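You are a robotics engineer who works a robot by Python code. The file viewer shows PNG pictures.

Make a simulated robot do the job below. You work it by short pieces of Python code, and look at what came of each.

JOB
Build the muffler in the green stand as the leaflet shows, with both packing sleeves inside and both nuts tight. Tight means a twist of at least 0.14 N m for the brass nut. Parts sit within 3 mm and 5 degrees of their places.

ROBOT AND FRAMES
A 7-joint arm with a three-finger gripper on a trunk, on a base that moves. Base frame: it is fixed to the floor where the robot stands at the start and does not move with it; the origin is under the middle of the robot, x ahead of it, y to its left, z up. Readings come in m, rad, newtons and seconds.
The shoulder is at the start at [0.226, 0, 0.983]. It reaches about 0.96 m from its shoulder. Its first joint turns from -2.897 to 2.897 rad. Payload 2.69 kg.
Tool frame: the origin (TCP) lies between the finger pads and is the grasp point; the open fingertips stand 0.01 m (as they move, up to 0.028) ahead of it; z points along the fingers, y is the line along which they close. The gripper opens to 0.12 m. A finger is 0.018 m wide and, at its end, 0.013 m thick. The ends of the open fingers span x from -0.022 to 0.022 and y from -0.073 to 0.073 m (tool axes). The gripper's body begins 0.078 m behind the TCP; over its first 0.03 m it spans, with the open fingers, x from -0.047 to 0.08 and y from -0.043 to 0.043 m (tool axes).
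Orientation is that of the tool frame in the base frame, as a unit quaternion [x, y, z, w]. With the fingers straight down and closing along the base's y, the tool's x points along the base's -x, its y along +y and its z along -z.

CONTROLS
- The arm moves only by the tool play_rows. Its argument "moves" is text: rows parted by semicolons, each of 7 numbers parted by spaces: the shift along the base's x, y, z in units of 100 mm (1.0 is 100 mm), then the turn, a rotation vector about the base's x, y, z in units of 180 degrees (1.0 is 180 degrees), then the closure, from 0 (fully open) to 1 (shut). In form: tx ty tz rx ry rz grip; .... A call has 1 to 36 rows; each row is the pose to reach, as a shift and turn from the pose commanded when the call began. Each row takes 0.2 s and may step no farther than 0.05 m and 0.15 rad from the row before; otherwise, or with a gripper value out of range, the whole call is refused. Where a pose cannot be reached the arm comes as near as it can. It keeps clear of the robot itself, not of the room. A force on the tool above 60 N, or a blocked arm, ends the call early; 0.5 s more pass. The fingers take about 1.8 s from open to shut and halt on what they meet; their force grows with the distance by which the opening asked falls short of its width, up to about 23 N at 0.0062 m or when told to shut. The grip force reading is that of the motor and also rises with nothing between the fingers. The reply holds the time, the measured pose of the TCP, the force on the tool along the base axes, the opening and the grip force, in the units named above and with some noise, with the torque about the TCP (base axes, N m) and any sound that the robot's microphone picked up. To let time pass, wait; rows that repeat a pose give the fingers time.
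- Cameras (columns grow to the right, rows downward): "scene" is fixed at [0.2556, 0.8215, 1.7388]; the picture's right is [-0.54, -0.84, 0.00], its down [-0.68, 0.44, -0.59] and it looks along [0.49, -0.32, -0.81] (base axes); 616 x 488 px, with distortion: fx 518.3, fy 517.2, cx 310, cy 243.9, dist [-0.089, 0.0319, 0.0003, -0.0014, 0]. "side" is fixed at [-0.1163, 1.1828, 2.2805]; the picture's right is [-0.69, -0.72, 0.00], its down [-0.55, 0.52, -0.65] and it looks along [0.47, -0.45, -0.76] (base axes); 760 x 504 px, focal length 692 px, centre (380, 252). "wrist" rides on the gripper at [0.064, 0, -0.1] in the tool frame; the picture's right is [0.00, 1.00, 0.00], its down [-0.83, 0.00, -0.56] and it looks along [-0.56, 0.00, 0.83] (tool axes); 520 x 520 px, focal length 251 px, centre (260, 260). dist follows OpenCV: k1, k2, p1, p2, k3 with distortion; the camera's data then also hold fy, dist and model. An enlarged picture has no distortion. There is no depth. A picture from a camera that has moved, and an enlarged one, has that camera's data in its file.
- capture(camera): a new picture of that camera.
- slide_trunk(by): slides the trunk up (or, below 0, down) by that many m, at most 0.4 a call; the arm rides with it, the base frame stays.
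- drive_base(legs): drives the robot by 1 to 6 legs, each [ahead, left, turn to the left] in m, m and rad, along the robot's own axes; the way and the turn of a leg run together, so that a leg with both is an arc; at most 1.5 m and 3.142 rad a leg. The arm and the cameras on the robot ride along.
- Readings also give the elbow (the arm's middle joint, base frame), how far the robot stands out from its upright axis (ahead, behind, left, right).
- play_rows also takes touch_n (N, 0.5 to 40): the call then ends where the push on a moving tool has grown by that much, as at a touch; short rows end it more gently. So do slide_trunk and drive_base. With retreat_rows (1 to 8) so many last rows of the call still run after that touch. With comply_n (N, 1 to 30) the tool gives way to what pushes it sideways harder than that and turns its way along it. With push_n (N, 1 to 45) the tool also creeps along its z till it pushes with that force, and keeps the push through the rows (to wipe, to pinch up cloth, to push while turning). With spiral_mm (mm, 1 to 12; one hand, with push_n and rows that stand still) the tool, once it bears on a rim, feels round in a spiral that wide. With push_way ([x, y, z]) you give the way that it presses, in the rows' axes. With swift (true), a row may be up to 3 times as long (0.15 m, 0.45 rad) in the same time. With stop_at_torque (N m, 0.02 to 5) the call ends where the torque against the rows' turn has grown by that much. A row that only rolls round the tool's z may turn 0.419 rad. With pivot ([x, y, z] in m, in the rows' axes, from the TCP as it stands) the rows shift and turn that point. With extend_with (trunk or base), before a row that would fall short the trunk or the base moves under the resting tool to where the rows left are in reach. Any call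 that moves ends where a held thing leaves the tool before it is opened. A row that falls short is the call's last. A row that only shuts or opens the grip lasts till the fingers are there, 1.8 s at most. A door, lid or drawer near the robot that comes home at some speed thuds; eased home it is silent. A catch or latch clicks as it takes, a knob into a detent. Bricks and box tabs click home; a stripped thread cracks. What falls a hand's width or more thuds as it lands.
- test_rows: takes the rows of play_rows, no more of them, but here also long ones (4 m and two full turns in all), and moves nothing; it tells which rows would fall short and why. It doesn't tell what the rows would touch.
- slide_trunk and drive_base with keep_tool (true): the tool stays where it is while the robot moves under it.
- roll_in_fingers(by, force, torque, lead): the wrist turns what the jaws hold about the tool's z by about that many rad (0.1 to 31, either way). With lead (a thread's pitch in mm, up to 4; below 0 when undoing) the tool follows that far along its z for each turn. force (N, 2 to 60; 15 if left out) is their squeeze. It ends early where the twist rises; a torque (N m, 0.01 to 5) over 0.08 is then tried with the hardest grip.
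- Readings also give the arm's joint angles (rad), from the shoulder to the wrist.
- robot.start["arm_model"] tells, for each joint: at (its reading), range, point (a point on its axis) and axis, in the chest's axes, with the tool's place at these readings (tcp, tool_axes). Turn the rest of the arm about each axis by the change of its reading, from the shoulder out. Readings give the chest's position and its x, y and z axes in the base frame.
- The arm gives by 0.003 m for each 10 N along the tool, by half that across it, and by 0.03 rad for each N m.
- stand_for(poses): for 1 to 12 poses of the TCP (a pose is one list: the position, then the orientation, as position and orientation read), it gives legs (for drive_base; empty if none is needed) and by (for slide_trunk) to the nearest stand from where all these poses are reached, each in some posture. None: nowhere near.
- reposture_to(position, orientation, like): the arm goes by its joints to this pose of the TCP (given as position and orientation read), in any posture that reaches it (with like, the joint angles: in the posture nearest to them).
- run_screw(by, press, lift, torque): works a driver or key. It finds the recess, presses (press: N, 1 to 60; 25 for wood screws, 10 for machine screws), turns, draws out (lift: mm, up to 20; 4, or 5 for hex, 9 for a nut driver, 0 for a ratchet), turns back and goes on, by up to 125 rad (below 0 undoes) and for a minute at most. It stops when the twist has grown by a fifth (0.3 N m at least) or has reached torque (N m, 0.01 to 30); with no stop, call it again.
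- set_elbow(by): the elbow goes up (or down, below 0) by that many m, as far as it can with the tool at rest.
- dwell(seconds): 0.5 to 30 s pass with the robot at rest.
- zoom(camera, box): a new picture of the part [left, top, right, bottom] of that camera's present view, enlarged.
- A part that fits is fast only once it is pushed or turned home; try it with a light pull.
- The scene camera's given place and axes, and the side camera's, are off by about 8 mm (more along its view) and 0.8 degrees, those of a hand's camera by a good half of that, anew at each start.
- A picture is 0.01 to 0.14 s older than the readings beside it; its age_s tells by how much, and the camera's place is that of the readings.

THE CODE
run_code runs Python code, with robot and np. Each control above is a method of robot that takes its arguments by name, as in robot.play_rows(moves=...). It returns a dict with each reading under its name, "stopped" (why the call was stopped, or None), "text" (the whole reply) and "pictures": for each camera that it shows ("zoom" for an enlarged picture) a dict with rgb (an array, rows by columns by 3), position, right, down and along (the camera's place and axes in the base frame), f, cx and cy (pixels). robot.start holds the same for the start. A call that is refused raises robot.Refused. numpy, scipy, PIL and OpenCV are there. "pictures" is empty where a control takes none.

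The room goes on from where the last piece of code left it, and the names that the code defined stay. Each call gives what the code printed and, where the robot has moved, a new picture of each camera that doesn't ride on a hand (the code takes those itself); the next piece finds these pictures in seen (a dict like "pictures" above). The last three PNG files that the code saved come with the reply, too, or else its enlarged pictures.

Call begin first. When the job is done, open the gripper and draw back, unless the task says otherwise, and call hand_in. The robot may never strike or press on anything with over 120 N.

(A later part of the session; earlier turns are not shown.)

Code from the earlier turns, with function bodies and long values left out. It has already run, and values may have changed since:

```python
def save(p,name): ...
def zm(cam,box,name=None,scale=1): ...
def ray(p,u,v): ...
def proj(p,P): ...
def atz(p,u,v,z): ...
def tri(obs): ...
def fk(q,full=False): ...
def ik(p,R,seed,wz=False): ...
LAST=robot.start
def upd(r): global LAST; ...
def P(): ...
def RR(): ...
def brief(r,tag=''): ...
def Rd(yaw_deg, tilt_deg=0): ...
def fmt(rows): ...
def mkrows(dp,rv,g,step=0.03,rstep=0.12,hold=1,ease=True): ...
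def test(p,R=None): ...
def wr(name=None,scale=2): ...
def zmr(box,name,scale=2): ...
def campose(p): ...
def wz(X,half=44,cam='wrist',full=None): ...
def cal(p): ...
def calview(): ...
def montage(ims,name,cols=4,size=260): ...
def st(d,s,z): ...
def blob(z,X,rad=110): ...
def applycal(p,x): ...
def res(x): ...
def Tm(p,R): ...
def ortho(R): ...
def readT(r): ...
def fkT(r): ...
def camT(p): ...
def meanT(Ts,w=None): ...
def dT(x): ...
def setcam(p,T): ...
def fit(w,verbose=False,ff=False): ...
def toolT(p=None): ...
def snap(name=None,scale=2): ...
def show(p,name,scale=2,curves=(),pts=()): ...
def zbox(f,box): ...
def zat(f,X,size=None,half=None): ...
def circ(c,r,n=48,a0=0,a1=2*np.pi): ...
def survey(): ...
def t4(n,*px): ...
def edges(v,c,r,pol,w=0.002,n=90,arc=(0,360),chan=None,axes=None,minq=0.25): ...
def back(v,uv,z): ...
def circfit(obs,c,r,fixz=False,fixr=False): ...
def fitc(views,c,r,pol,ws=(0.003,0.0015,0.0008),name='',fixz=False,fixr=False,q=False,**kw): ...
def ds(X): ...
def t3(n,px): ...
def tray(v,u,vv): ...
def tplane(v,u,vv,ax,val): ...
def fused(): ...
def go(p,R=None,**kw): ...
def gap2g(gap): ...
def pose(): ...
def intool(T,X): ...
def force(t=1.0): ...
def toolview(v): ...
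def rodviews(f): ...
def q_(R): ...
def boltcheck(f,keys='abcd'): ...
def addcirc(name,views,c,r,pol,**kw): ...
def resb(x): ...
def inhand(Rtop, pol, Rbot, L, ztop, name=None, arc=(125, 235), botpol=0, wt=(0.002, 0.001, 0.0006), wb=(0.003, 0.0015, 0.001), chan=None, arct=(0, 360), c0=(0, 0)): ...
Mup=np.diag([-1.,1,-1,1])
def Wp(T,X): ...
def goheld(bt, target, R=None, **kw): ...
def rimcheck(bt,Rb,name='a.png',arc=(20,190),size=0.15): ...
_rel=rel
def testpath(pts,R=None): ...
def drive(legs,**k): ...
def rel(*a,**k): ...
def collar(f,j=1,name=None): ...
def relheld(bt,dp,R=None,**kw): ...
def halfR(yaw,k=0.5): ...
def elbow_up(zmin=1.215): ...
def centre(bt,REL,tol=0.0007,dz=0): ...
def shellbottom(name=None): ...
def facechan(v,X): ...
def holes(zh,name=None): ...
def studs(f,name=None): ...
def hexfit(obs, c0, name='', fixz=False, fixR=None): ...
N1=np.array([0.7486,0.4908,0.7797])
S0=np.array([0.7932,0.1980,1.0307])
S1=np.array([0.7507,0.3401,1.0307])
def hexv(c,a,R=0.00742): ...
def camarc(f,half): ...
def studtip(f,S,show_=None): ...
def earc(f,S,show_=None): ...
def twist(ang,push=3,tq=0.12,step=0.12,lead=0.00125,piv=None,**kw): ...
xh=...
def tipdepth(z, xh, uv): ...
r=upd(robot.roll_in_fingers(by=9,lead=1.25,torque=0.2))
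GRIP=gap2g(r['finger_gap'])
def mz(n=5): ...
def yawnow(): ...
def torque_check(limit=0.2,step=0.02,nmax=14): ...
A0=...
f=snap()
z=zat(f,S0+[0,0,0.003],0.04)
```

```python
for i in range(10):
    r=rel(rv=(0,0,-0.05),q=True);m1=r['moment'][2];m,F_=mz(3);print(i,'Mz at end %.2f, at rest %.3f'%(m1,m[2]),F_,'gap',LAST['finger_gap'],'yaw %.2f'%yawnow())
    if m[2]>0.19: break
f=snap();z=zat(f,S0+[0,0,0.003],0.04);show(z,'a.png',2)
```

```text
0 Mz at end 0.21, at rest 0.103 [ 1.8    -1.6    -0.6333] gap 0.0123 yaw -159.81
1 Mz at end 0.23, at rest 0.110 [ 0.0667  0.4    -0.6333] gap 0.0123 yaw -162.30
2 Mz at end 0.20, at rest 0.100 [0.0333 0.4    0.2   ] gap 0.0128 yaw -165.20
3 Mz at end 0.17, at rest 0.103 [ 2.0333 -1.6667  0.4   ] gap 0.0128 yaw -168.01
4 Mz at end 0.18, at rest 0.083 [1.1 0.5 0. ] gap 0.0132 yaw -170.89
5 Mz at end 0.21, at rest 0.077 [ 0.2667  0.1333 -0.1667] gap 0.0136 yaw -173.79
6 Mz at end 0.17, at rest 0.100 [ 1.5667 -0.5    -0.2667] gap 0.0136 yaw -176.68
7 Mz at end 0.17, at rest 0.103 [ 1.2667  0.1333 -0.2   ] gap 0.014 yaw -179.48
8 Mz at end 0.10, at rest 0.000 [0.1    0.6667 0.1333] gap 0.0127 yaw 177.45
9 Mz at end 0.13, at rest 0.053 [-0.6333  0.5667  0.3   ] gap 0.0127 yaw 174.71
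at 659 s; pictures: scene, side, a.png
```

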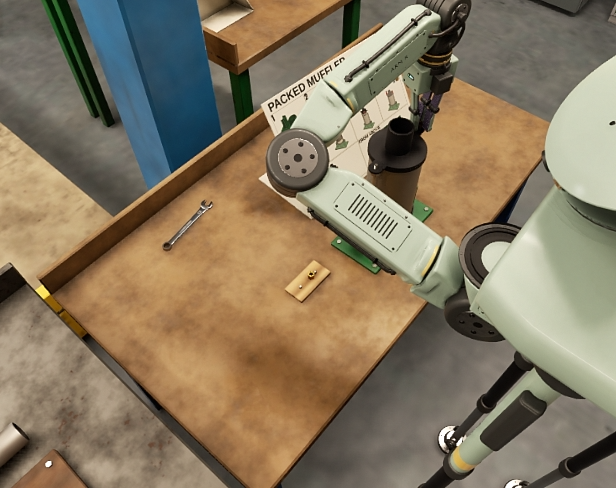

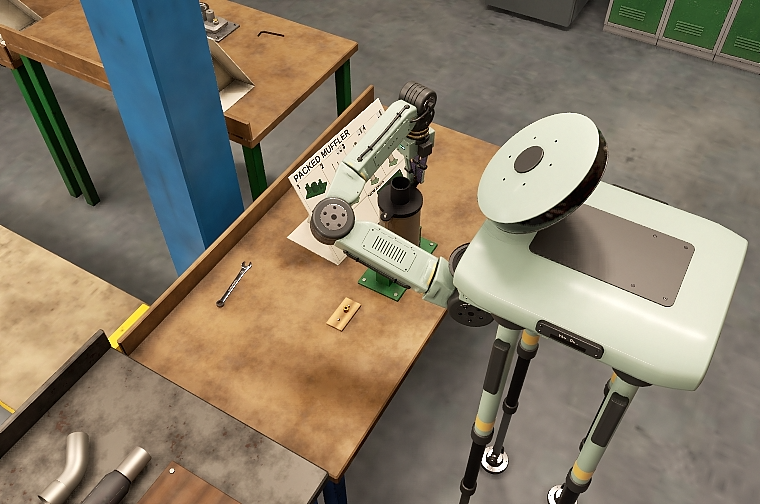

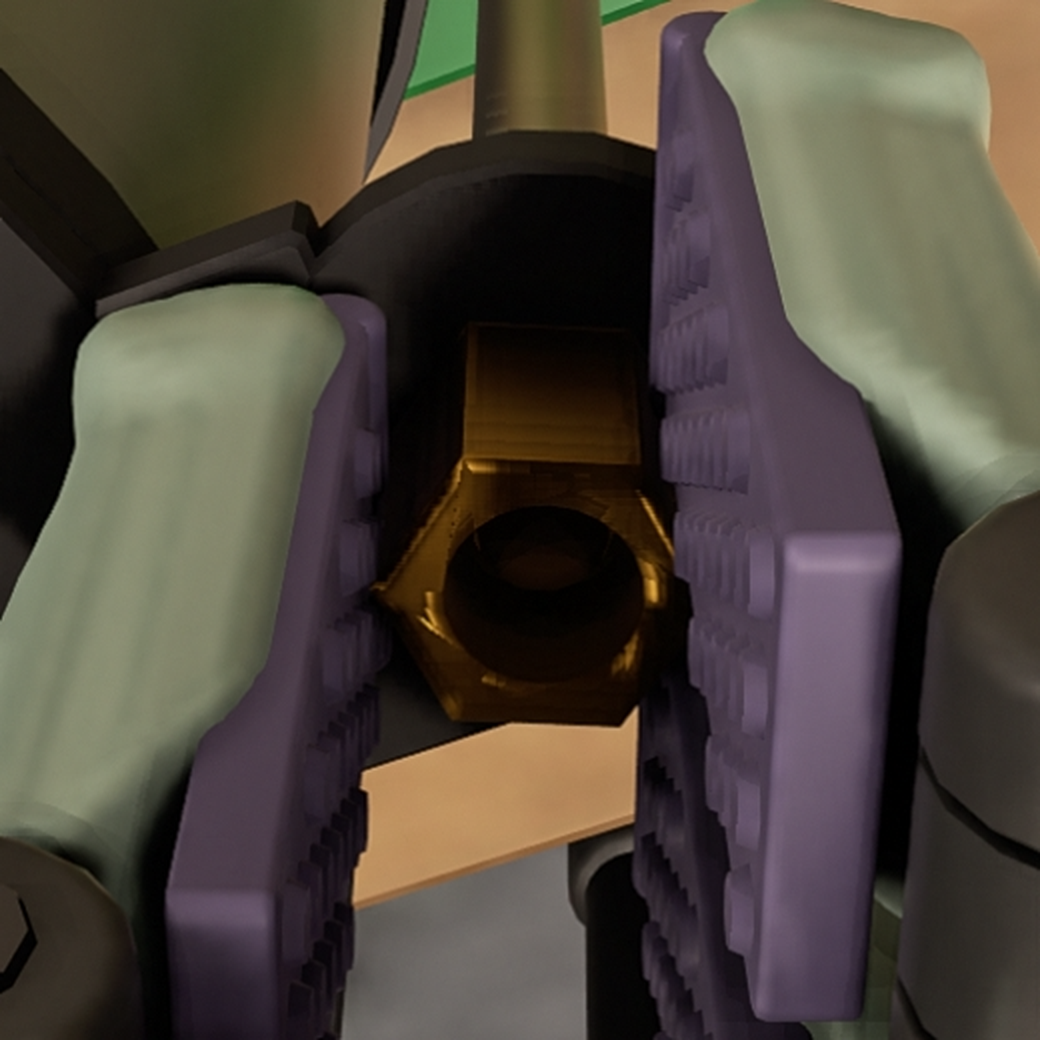

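```python
def nutview(S,name):
    f=snap();z=zat(f,S+[0,0,0.003],0.04);show(z,name,2);return z
rel(g=gap2g(0.026),hold=2,q=True)
go([0.7926,0.1980,1.0540],Rd(-155.8),q=True);pose()
ZA=nutview(S0,'a.png')
def stroke(n=4,step=0.05):
    rel(g=1.0,hold=3,q=True);out=[]
    for i in range(n):
        r=_rel(rv=(0,0,-step),hold=0,q=True);out.append((r['moment'][2],r['finger_gap']))
    print('Mz, gap',out,'yaw %.1f'%yawnow())
    _rel(g=gap2g(0.026),hold=2,q=True)
stroke(4)
go([0.7926,0.1980,1.0540],Rd(-155.8),q=True);pose()
ZB=nutview(S0,'b.png')
```

```text
!! ['mean force: [-0.15, -0.15, -0.4]']
fused [0.7934 0.1985 1.0537] yaw -156.01 z [ 0.0003 -0.0011 -1.    ] elbow [0.7096, 0.5344, 1.189]
  !! ['mean force: [-0.22, 0.87, 0.17]']
Mz, gap [(0.1, 0.0133), (0.12, 0.0138), (0.18, 0.0122), (0.25, 0.0122)] yaw -167.0
fused [0.7925 0.198  1.0545] yaw -155.89 z [-0.0064  0.0006 -1.    ] elbow [0.7134, 0.5378, 1.1856]
at 670 s; pictures: scene, side, a.png, b.png
```

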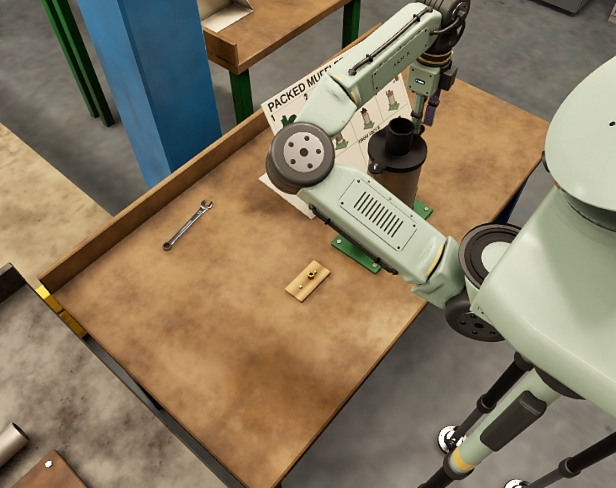

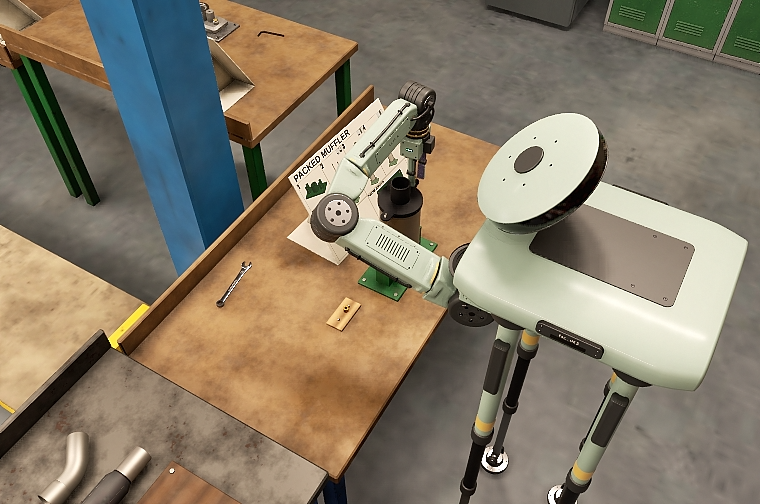

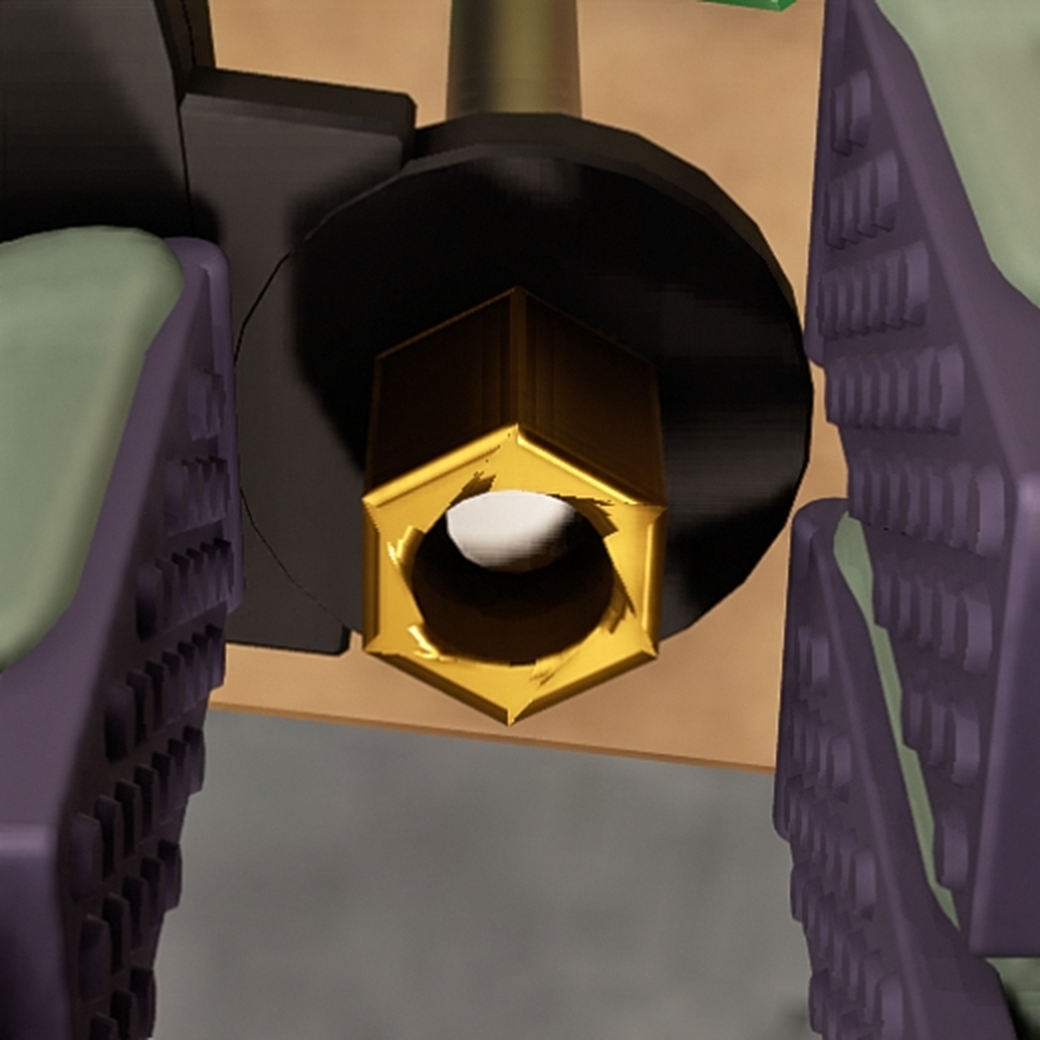

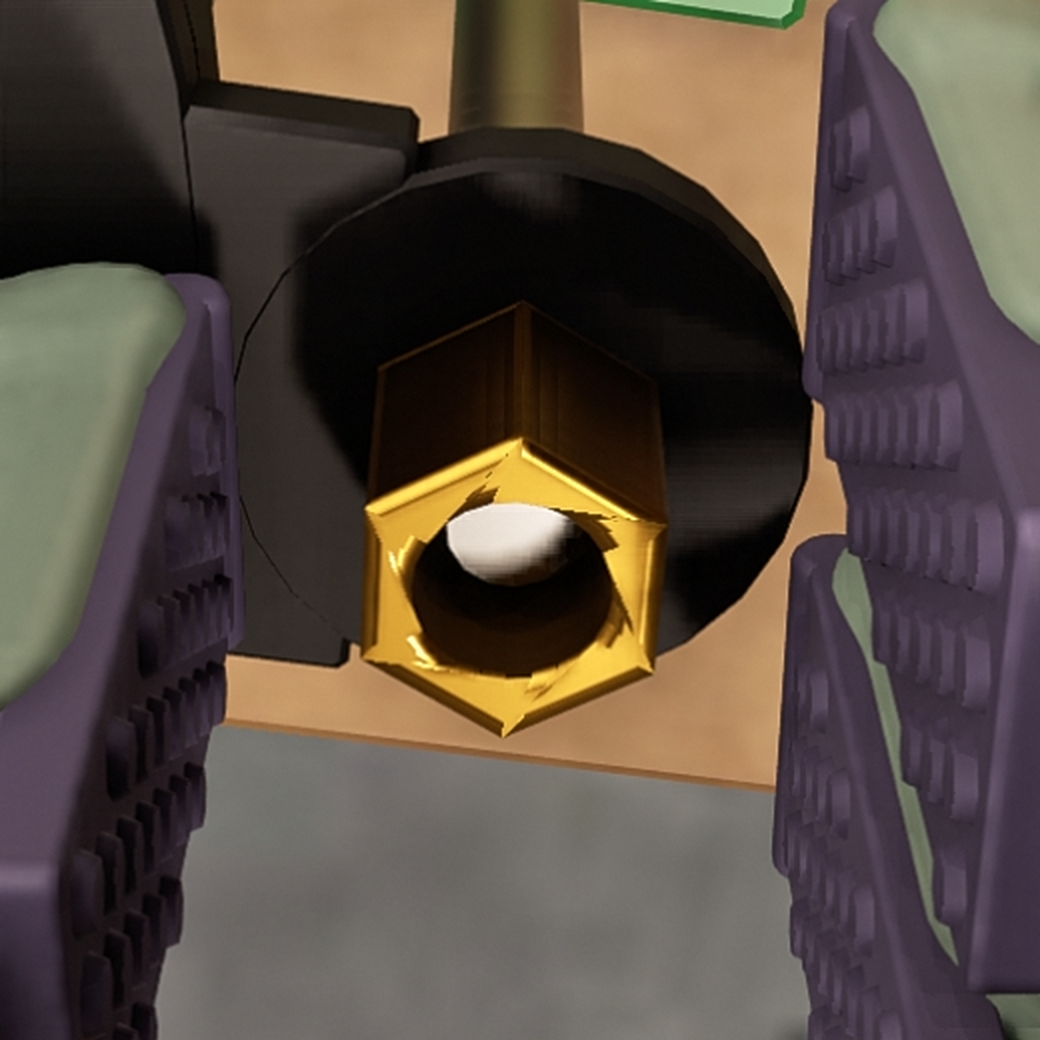

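```python
import inspect
print(P(), yawnow(), GRIP, N1, S0, S1)
```

```text
[0.7924 0.198  1.0552] -155.8946416514 0.7833333333333333 [0.7486 0.4908 0.7797] [0.7932 0.198  1.0307] [0.7507 0.3401 1.0307]
at 670 s; pictures: none, as the robot has not moved
```

```python
p=P()
rel(dp=(0,0,1.135-p[2]))
print(LAST['joints'] if 'joints' in LAST else [k for k in LAST])
go(np.array([0.79,0.23,1.14]),Rd(-100))
go(np.array([0.76,0.40,1.14]),Rd(-43.3))
go(np.array([N1[0],N1[1],1.14]),Rd(-43.3),g=gap2g(0.028))
print(P(),yawnow())
f=snap('w.png')
```

```text
t 670.9 p [0.7915, 0.1974, 1.1363] yaw -155.9 z [-0.006  0.001 -1.   ] F [0.7, 0.9, -0.5] M [-0.01, -0.03, -0.01] gap 0.0256 gf 0.1 stop: None
['stopped', 'text', 't', 'position', 'orientation', 'force', 'moment', 'finger_gap', 'grip_force', 'joint angles', 'elbow', "joints allow a turn about the tool's z of", 'trunk travel left (down, up)', 'robot x, y, heading', 'stands out', 'chest position', 'chest axes', 'pictures']
 t 673.6 p [0.7922, 0.2299, 1.1388] yaw -99.8 z [ 0.003  0.005 -1.   ] F [-0.3, -0.8, 0.6] M [0.0, 0.0, 0.04] gap 0.0256 gf 0.0 stop: None
 t 676.4 p [0.7599, 0.3987, 1.14] yaw -43.4 z [-0.004 -0.    -1.   ] F [0.3, 1.1, -0.1] M [-0.01, -0.03, -0.04] gap 0.0256 gf 0.1 stop: None
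 t 678.0 p [0.7468, 0.4912, 1.139] yaw -43.2 z [ 0.003 -0.003 -1.   ] F [0.6, 0.0, 0.7] M [-0.01, -0.01, 0.01] gap 0.0279 gf 0.0 stop: None
[0.7468 0.4912 1.139 ] -43.1994944659496
at 678 s; pictures: scene, side, w.png
```

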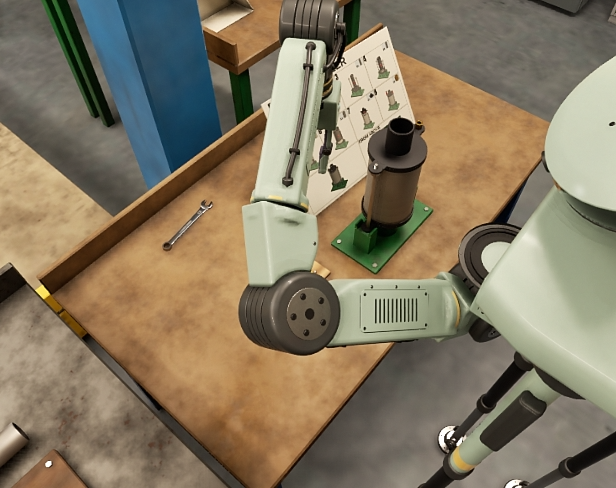

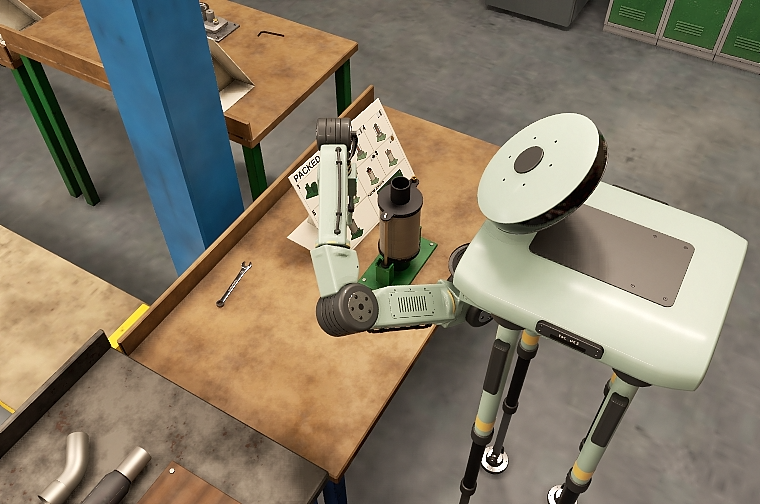

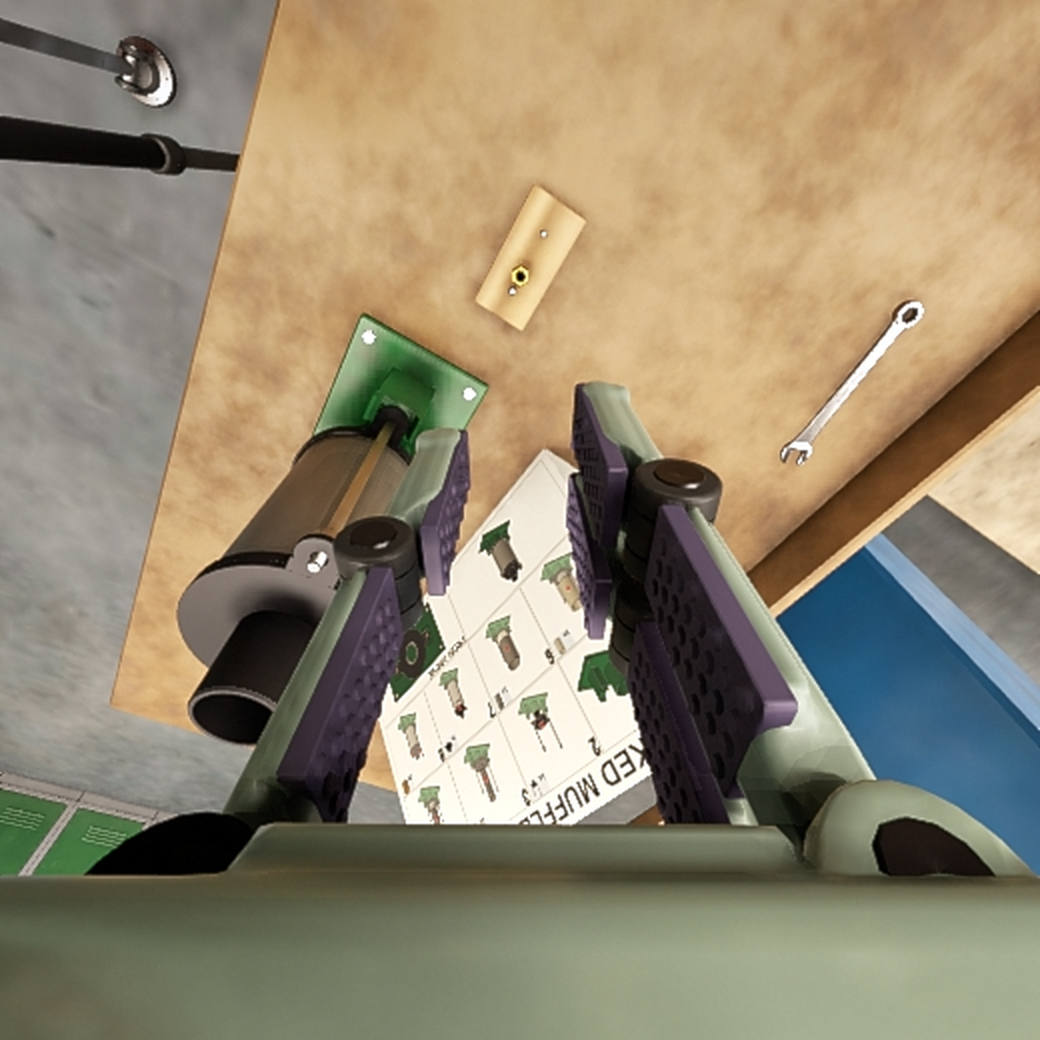

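```python
go(N1+[0,0,0.16],Rd(-43.3))
print(LAST['elbow'],LAST['joint angles'])
go(N1+[0,0,0.06],Rd(-43.3),touch_n=6)
print(LAST['elbow'])
f=snap('w.png')
z=zat(f,N1,0.05)
show(z,'z.png',1.5,[hexv(N1,np.radians(16.7))])
```

```text
t 680.4 p [0.7493, 0.4912, 0.9405] yaw -43.3 z [-0.002  0.001 -1.   ] F [-0.5, -0.1, 0.1] M [0.0, -0.01, 0.01] gap 0.0279 gf 0.1 stop: None
[0.4767, 0.7216, 1.1181] [-1.246, 1.775, 1.241, 2.26, -1.941, -1.689, -0.04]
 t 684.8 p [0.7479, 0.4906, 0.84] yaw -43.3 z [-0.002  0.001 -1.   ] F [0.4, 0.0, -0.1] M [0.02, 0.02, -0.01] gap 0.0279 gf 0.2 stop: None
[0.4765, 0.7299, 1.0728]
at 685 s; pictures: scene, side, w.png, z.png
```

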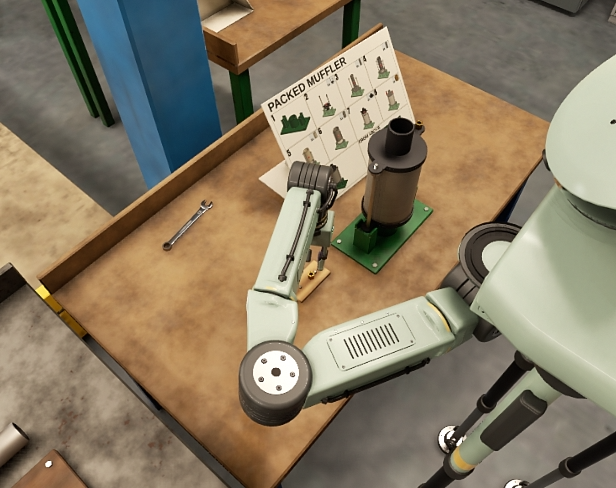

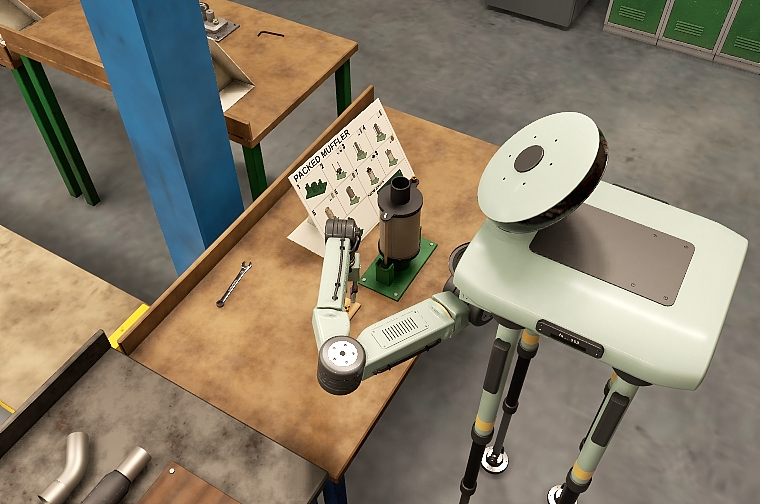

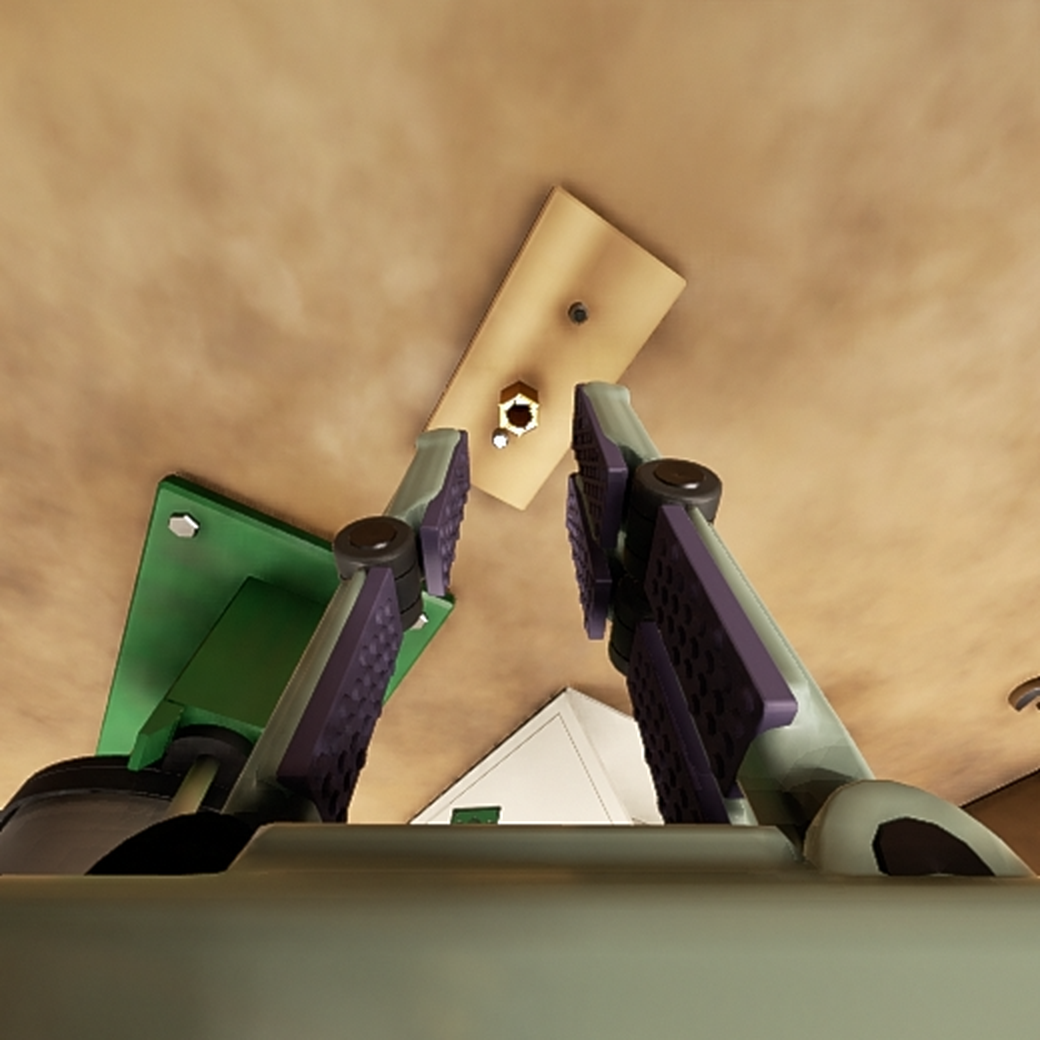

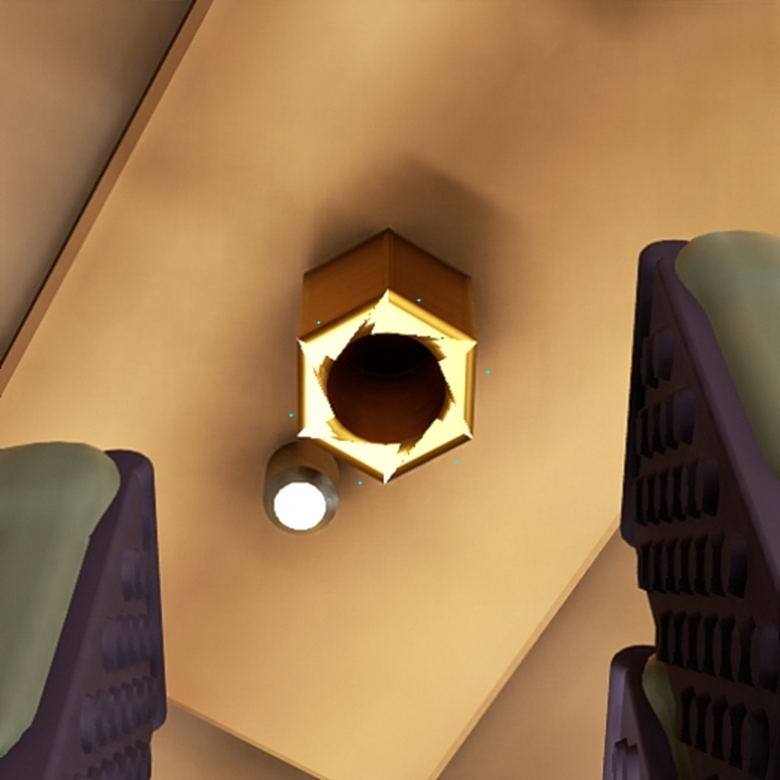

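```python
Rn=Rd(-43.3)
xt=np.array([-np.cos(np.radians(43.3)),np.sin(np.radians(43.3)),0])
G=N1+xt*0.0004
go(G+[0,0,0.036],Rn,touch_n=4)
f=snap();z=zat(f,N1,0.05);show(z,'z1.png',1.5,[hexv(N1,16.7)])
print(f['T'][:3,3]-N1)
go(np.r_[G[:2],0.7995],Rn,touch_n=3)
f=snap();z=zat(f,N1,0.05);show(z,'z2.png',1.5,[hexv(N1,16.7)])
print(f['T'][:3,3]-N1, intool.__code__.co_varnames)
```

```text
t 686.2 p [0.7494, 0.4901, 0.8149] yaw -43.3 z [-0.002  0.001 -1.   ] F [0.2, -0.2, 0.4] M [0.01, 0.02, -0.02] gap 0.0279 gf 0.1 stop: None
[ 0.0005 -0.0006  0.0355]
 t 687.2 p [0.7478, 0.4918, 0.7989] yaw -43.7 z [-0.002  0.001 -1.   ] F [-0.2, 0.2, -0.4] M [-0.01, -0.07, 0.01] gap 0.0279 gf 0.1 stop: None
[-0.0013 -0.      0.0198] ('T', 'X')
at 687 s; pictures: scene, side, z1.png, z2.png
```

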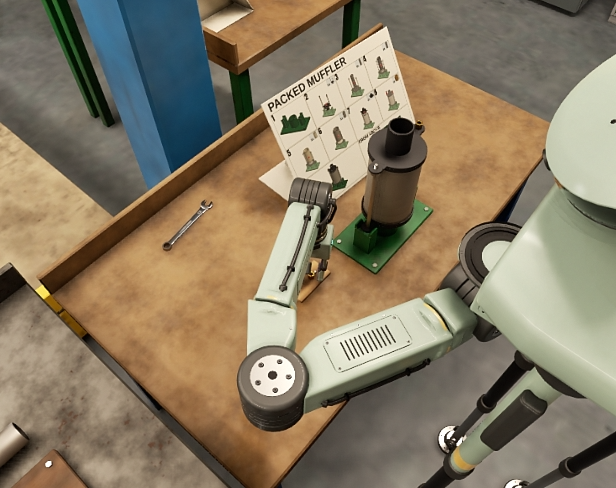

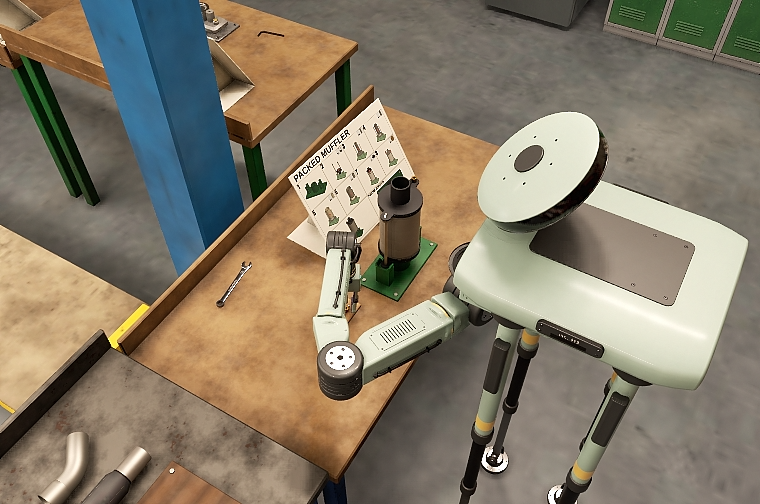

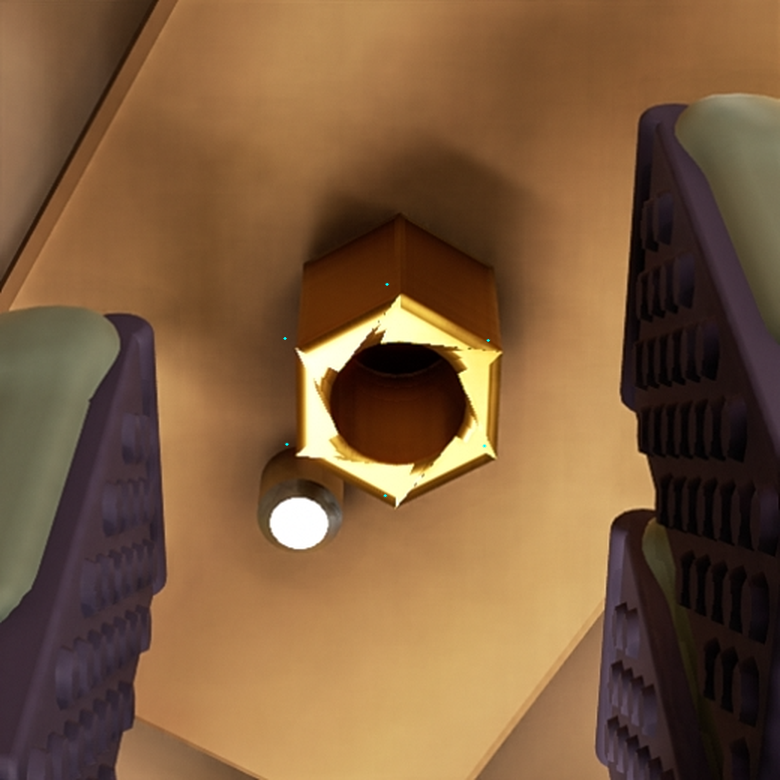

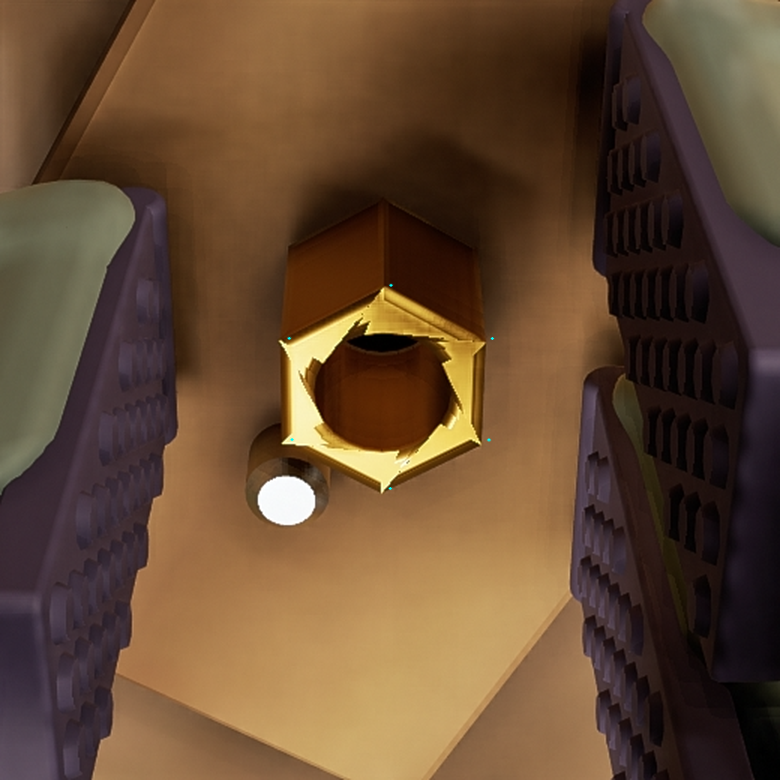

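```python
print('nut in tool',intool(f['T'],N1),'peg',intool(f['T'],np.array([0.7533,0.477,0.7797])))
rel(g=gap2g(0.017),hold=2)
f=snap();z=zat(f,N1,0.05);show(z,'z1.png',1.5,[hexv(N1,16.7)])
print('nut in tool',intool(f['T'],N1))
```

```text
nut in tool [-0.9693  0.9639 19.8223] peg [-13.9016  -5.7655  19.8135]
 t 688.2 p [0.7478, 0.4917, 0.799] yaw -43.7 z [-0.002  0.001 -1.   ] F [0.3, 0.5, 0.4] M [0.0, 0.02, 0.0] gap 0.0168 gf 0.0 stop: None
  !! ['mean force: [0.07, 0.23, -0.11]']
nut in tool [-1.1814  0.8207 19.9792]
at 688 s; pictures: scene, side, z1.png
```

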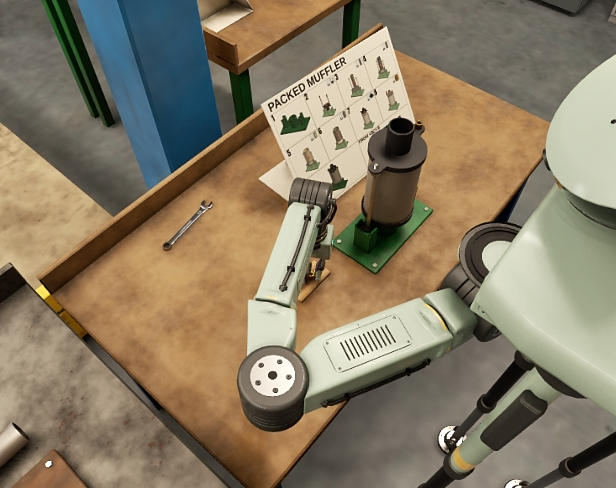

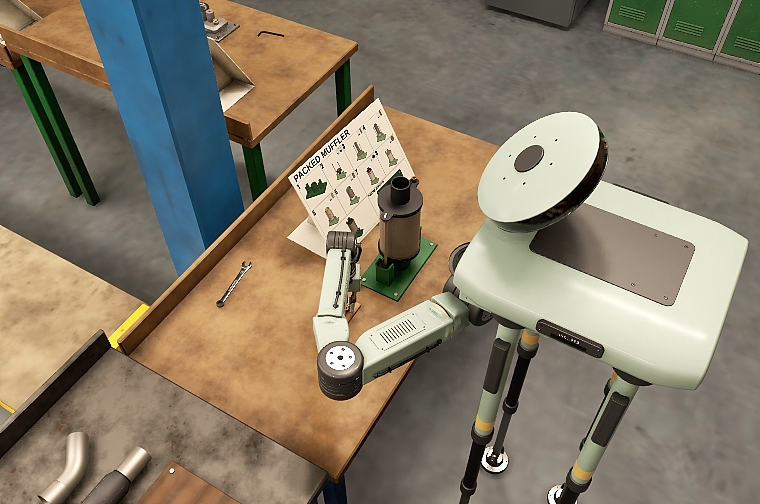

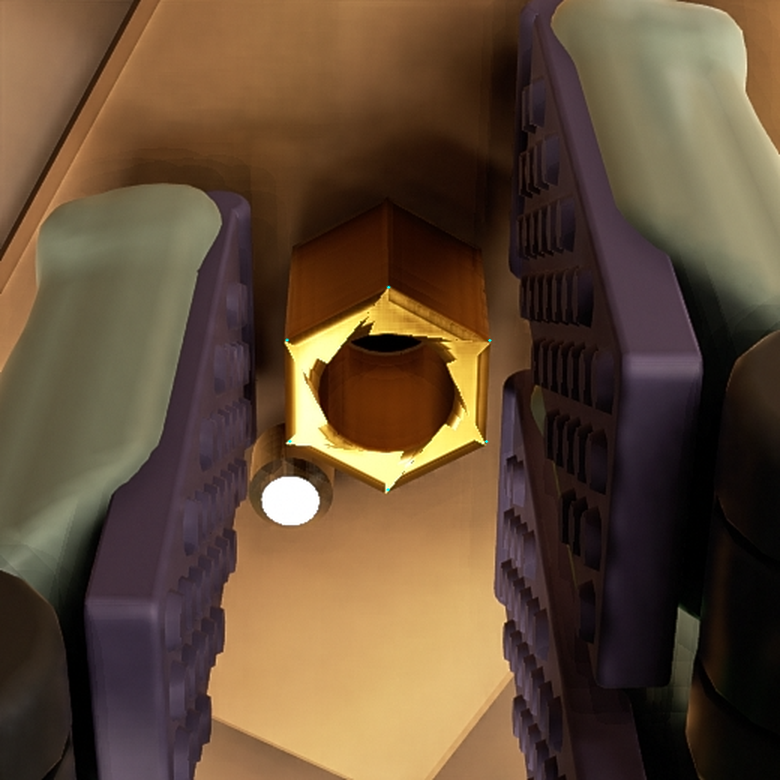

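```python
rel(dp=-xt*0.0007)
f=snap();print('nut in tool',intool(f['T'],N1))
rel(g=1.0,hold=3)
f=snap();z=zat(f,N1,0.05);show(z,'z1.png',1.5,[hexv(N1,16.7)])
ZG=f['T'][2,3];print(ZG, intool(f['T'],N1))
rel(dp=(0,0,0.012),step=0.003)
rel(dp=(0,0,0.05))
f=snap()
bt1=np.array([-0.0003,0.0008,0.7658-ZG])
X=Wp(f['T'],bt1+[0,0,0.0139])
z=zat(f,X,0.05);show(z,'z2.png',2,[hexv(X,16.7)])
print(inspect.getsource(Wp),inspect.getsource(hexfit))
```

```text
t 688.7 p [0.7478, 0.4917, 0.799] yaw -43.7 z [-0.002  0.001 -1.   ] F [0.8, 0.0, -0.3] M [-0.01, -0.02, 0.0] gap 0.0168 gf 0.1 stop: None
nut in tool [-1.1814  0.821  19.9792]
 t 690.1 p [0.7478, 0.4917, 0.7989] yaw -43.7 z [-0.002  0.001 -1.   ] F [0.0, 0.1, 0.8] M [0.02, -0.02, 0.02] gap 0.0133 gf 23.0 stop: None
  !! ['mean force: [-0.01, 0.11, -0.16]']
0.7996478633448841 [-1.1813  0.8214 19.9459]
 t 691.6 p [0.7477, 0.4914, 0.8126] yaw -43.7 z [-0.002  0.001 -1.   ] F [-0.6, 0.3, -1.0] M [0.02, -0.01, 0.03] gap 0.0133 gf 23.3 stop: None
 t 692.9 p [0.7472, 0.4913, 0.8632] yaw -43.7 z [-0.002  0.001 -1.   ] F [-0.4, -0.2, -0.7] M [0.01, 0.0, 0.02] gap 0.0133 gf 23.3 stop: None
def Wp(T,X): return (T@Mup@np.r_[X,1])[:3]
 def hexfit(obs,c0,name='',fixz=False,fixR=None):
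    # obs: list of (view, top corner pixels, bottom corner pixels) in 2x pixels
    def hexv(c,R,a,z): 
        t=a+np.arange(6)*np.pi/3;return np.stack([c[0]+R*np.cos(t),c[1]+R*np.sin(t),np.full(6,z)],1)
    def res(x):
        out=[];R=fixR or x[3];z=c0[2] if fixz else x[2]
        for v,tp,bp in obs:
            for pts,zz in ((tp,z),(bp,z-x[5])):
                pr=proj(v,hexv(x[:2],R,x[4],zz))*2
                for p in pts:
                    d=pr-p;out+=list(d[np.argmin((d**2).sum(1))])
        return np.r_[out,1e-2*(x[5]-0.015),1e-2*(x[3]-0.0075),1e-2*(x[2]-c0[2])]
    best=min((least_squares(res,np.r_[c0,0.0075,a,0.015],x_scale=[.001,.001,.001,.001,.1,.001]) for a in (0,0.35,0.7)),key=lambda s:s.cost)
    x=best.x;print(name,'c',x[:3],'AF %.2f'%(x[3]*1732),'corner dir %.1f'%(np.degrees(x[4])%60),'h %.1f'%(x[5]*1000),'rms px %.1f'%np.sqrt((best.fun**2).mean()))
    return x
at 693 s; pictures: scene, side, z1.png, z2.png
```

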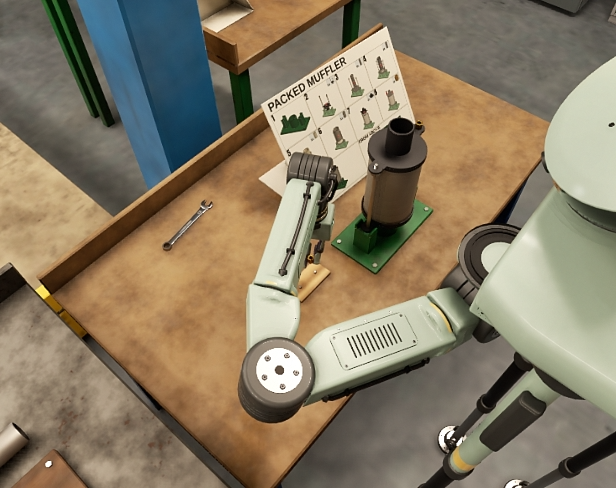

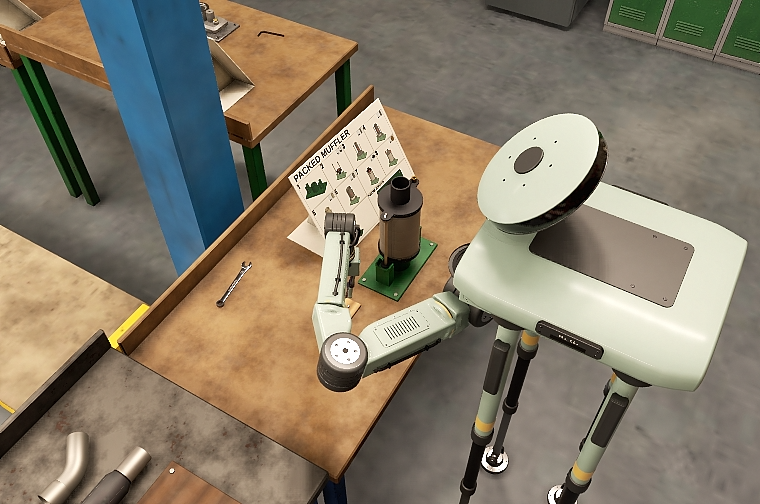

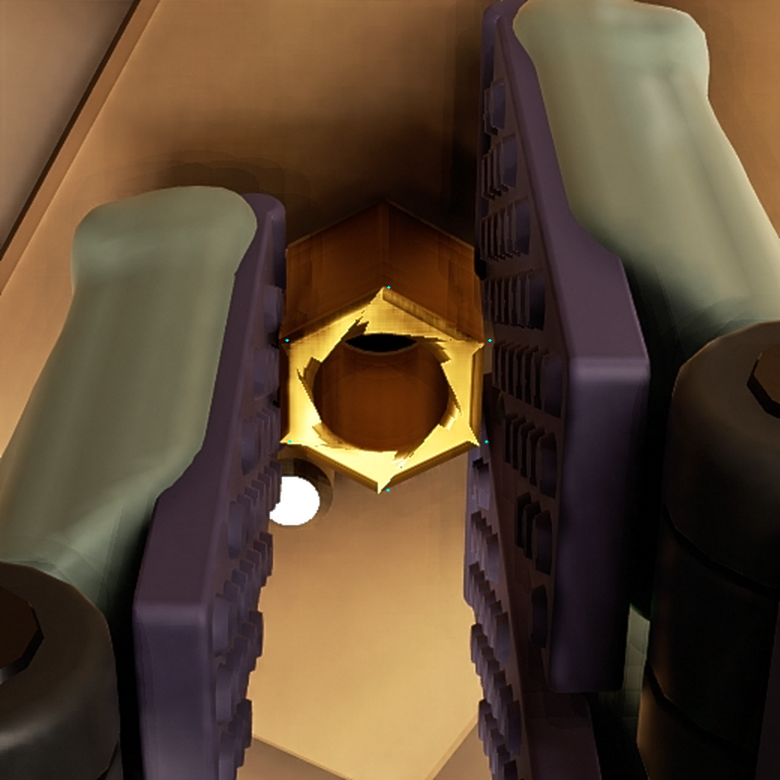

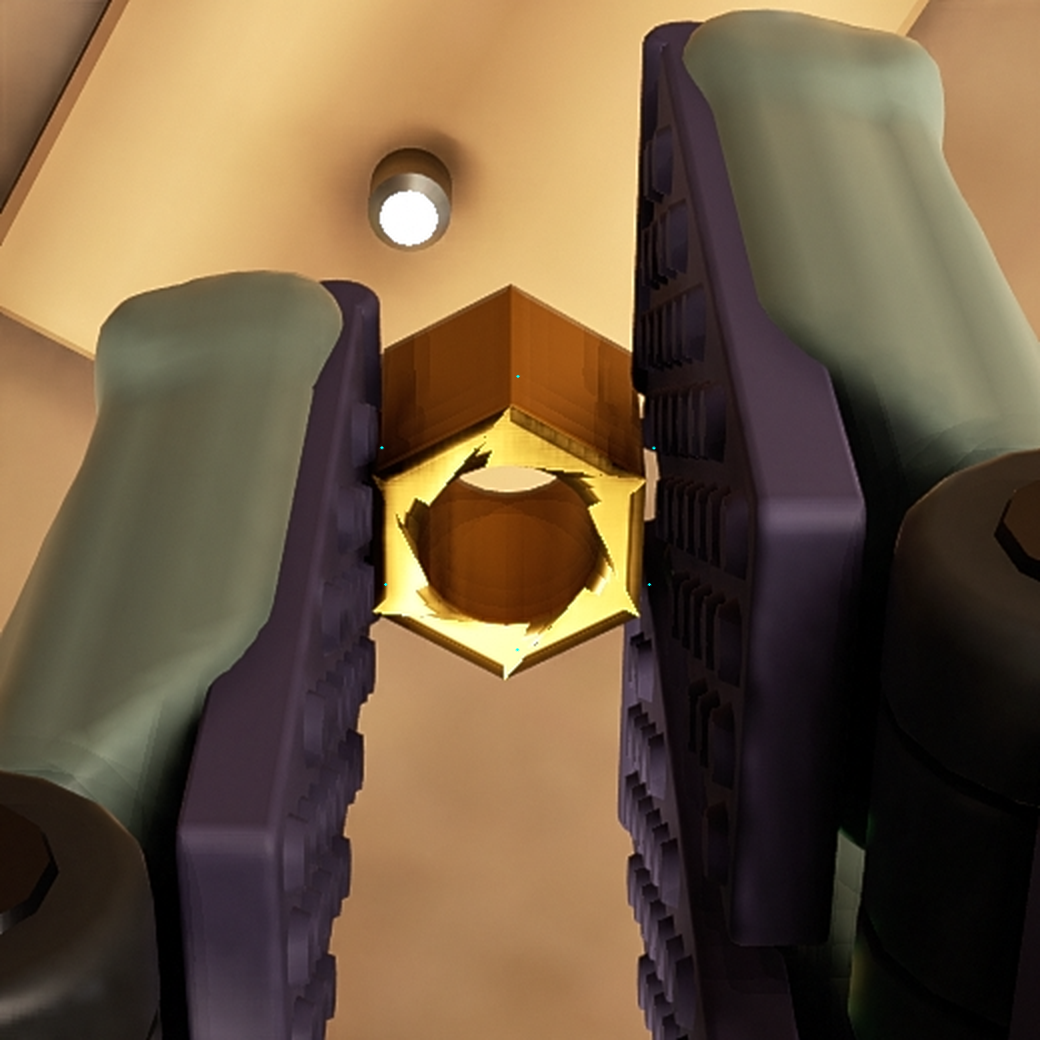

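```python
x=hexfit([(z,[(511,405),(645,479),(638,615),(506,679),(374,614),(374,477)],[(511,285)])],X,'nut',fixz=True,fixR=0.0075)
bt=(np.linalg.inv(f['T']@Mup)@np.r_[x[:3],1])[:3]-[0,0,0.0139];print('bt',bt)
x=hexfit([(z,[(511,405),(645,479),(638,615),(506,679),(374,614),(374,477)],[(511,285)])],X,'nut free z',fixR=0.0075)
print((np.linalg.inv(f['T']@Mup)@np.r_[x[:3],1])[:3]-[0,0,0.0139])
p=P();go(np.r_[p[:2],1.14],Rd(-43.3))
go(np.r_[p[:2],1.14],Rd(10))
goheld(bt,S1+[0,0,0.075],Rd(50))
print(LAST['joint angles'],LAST["joints allow a turn about the tool's z of"],LAST['elbow'])
f=snap('w.png')
```

```text
nut c [0.7488 0.4915 0.8434] AF 12.99 corner dir 15.9 h 13.9 rms px 0.8
bt [ 0.0013  0.0004 -0.0338]
nut free z c [0.7489 0.4914 0.8433] AF 12.99 corner dir 15.9 h 14.0 rms px 0.8
[ 0.0014  0.0004 -0.034 ]
 t 695.7 p [0.7486, 0.4912, 1.1401] yaw -43.3 z [ 0.  0. -1.] F [0.1, -0.5, -0.5] M [0.02, 0.0, -0.02] gap 0.0133 gf 23.0 stop: None
 t 698.1 p [0.7473, 0.4924, 1.1392] yaw 10.2 z [ 0.006  0.005 -1.   ] F [-0.6, -0.3, -0.1] M [0.0, 0.01, 0.03] gap 0.0133 gf 22.9 stop: None
 t 700.4 p [0.7505, 0.3386, 1.1395] yaw 50.1 z [ 0.001 -0.002 -1.   ] F [-0.1, -0.8, 0.6] M [0.0, 0.03, -0.02] gap 0.0133 gf 23.1 stop: None
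[-0.855, 2.128, 0.925, 1.92, -2.353, -1.873, -1.979] [5.061, -1.047] [0.5774, 0.6266, 1.2426]
at 700 s; pictures: scene, side, w.png
```

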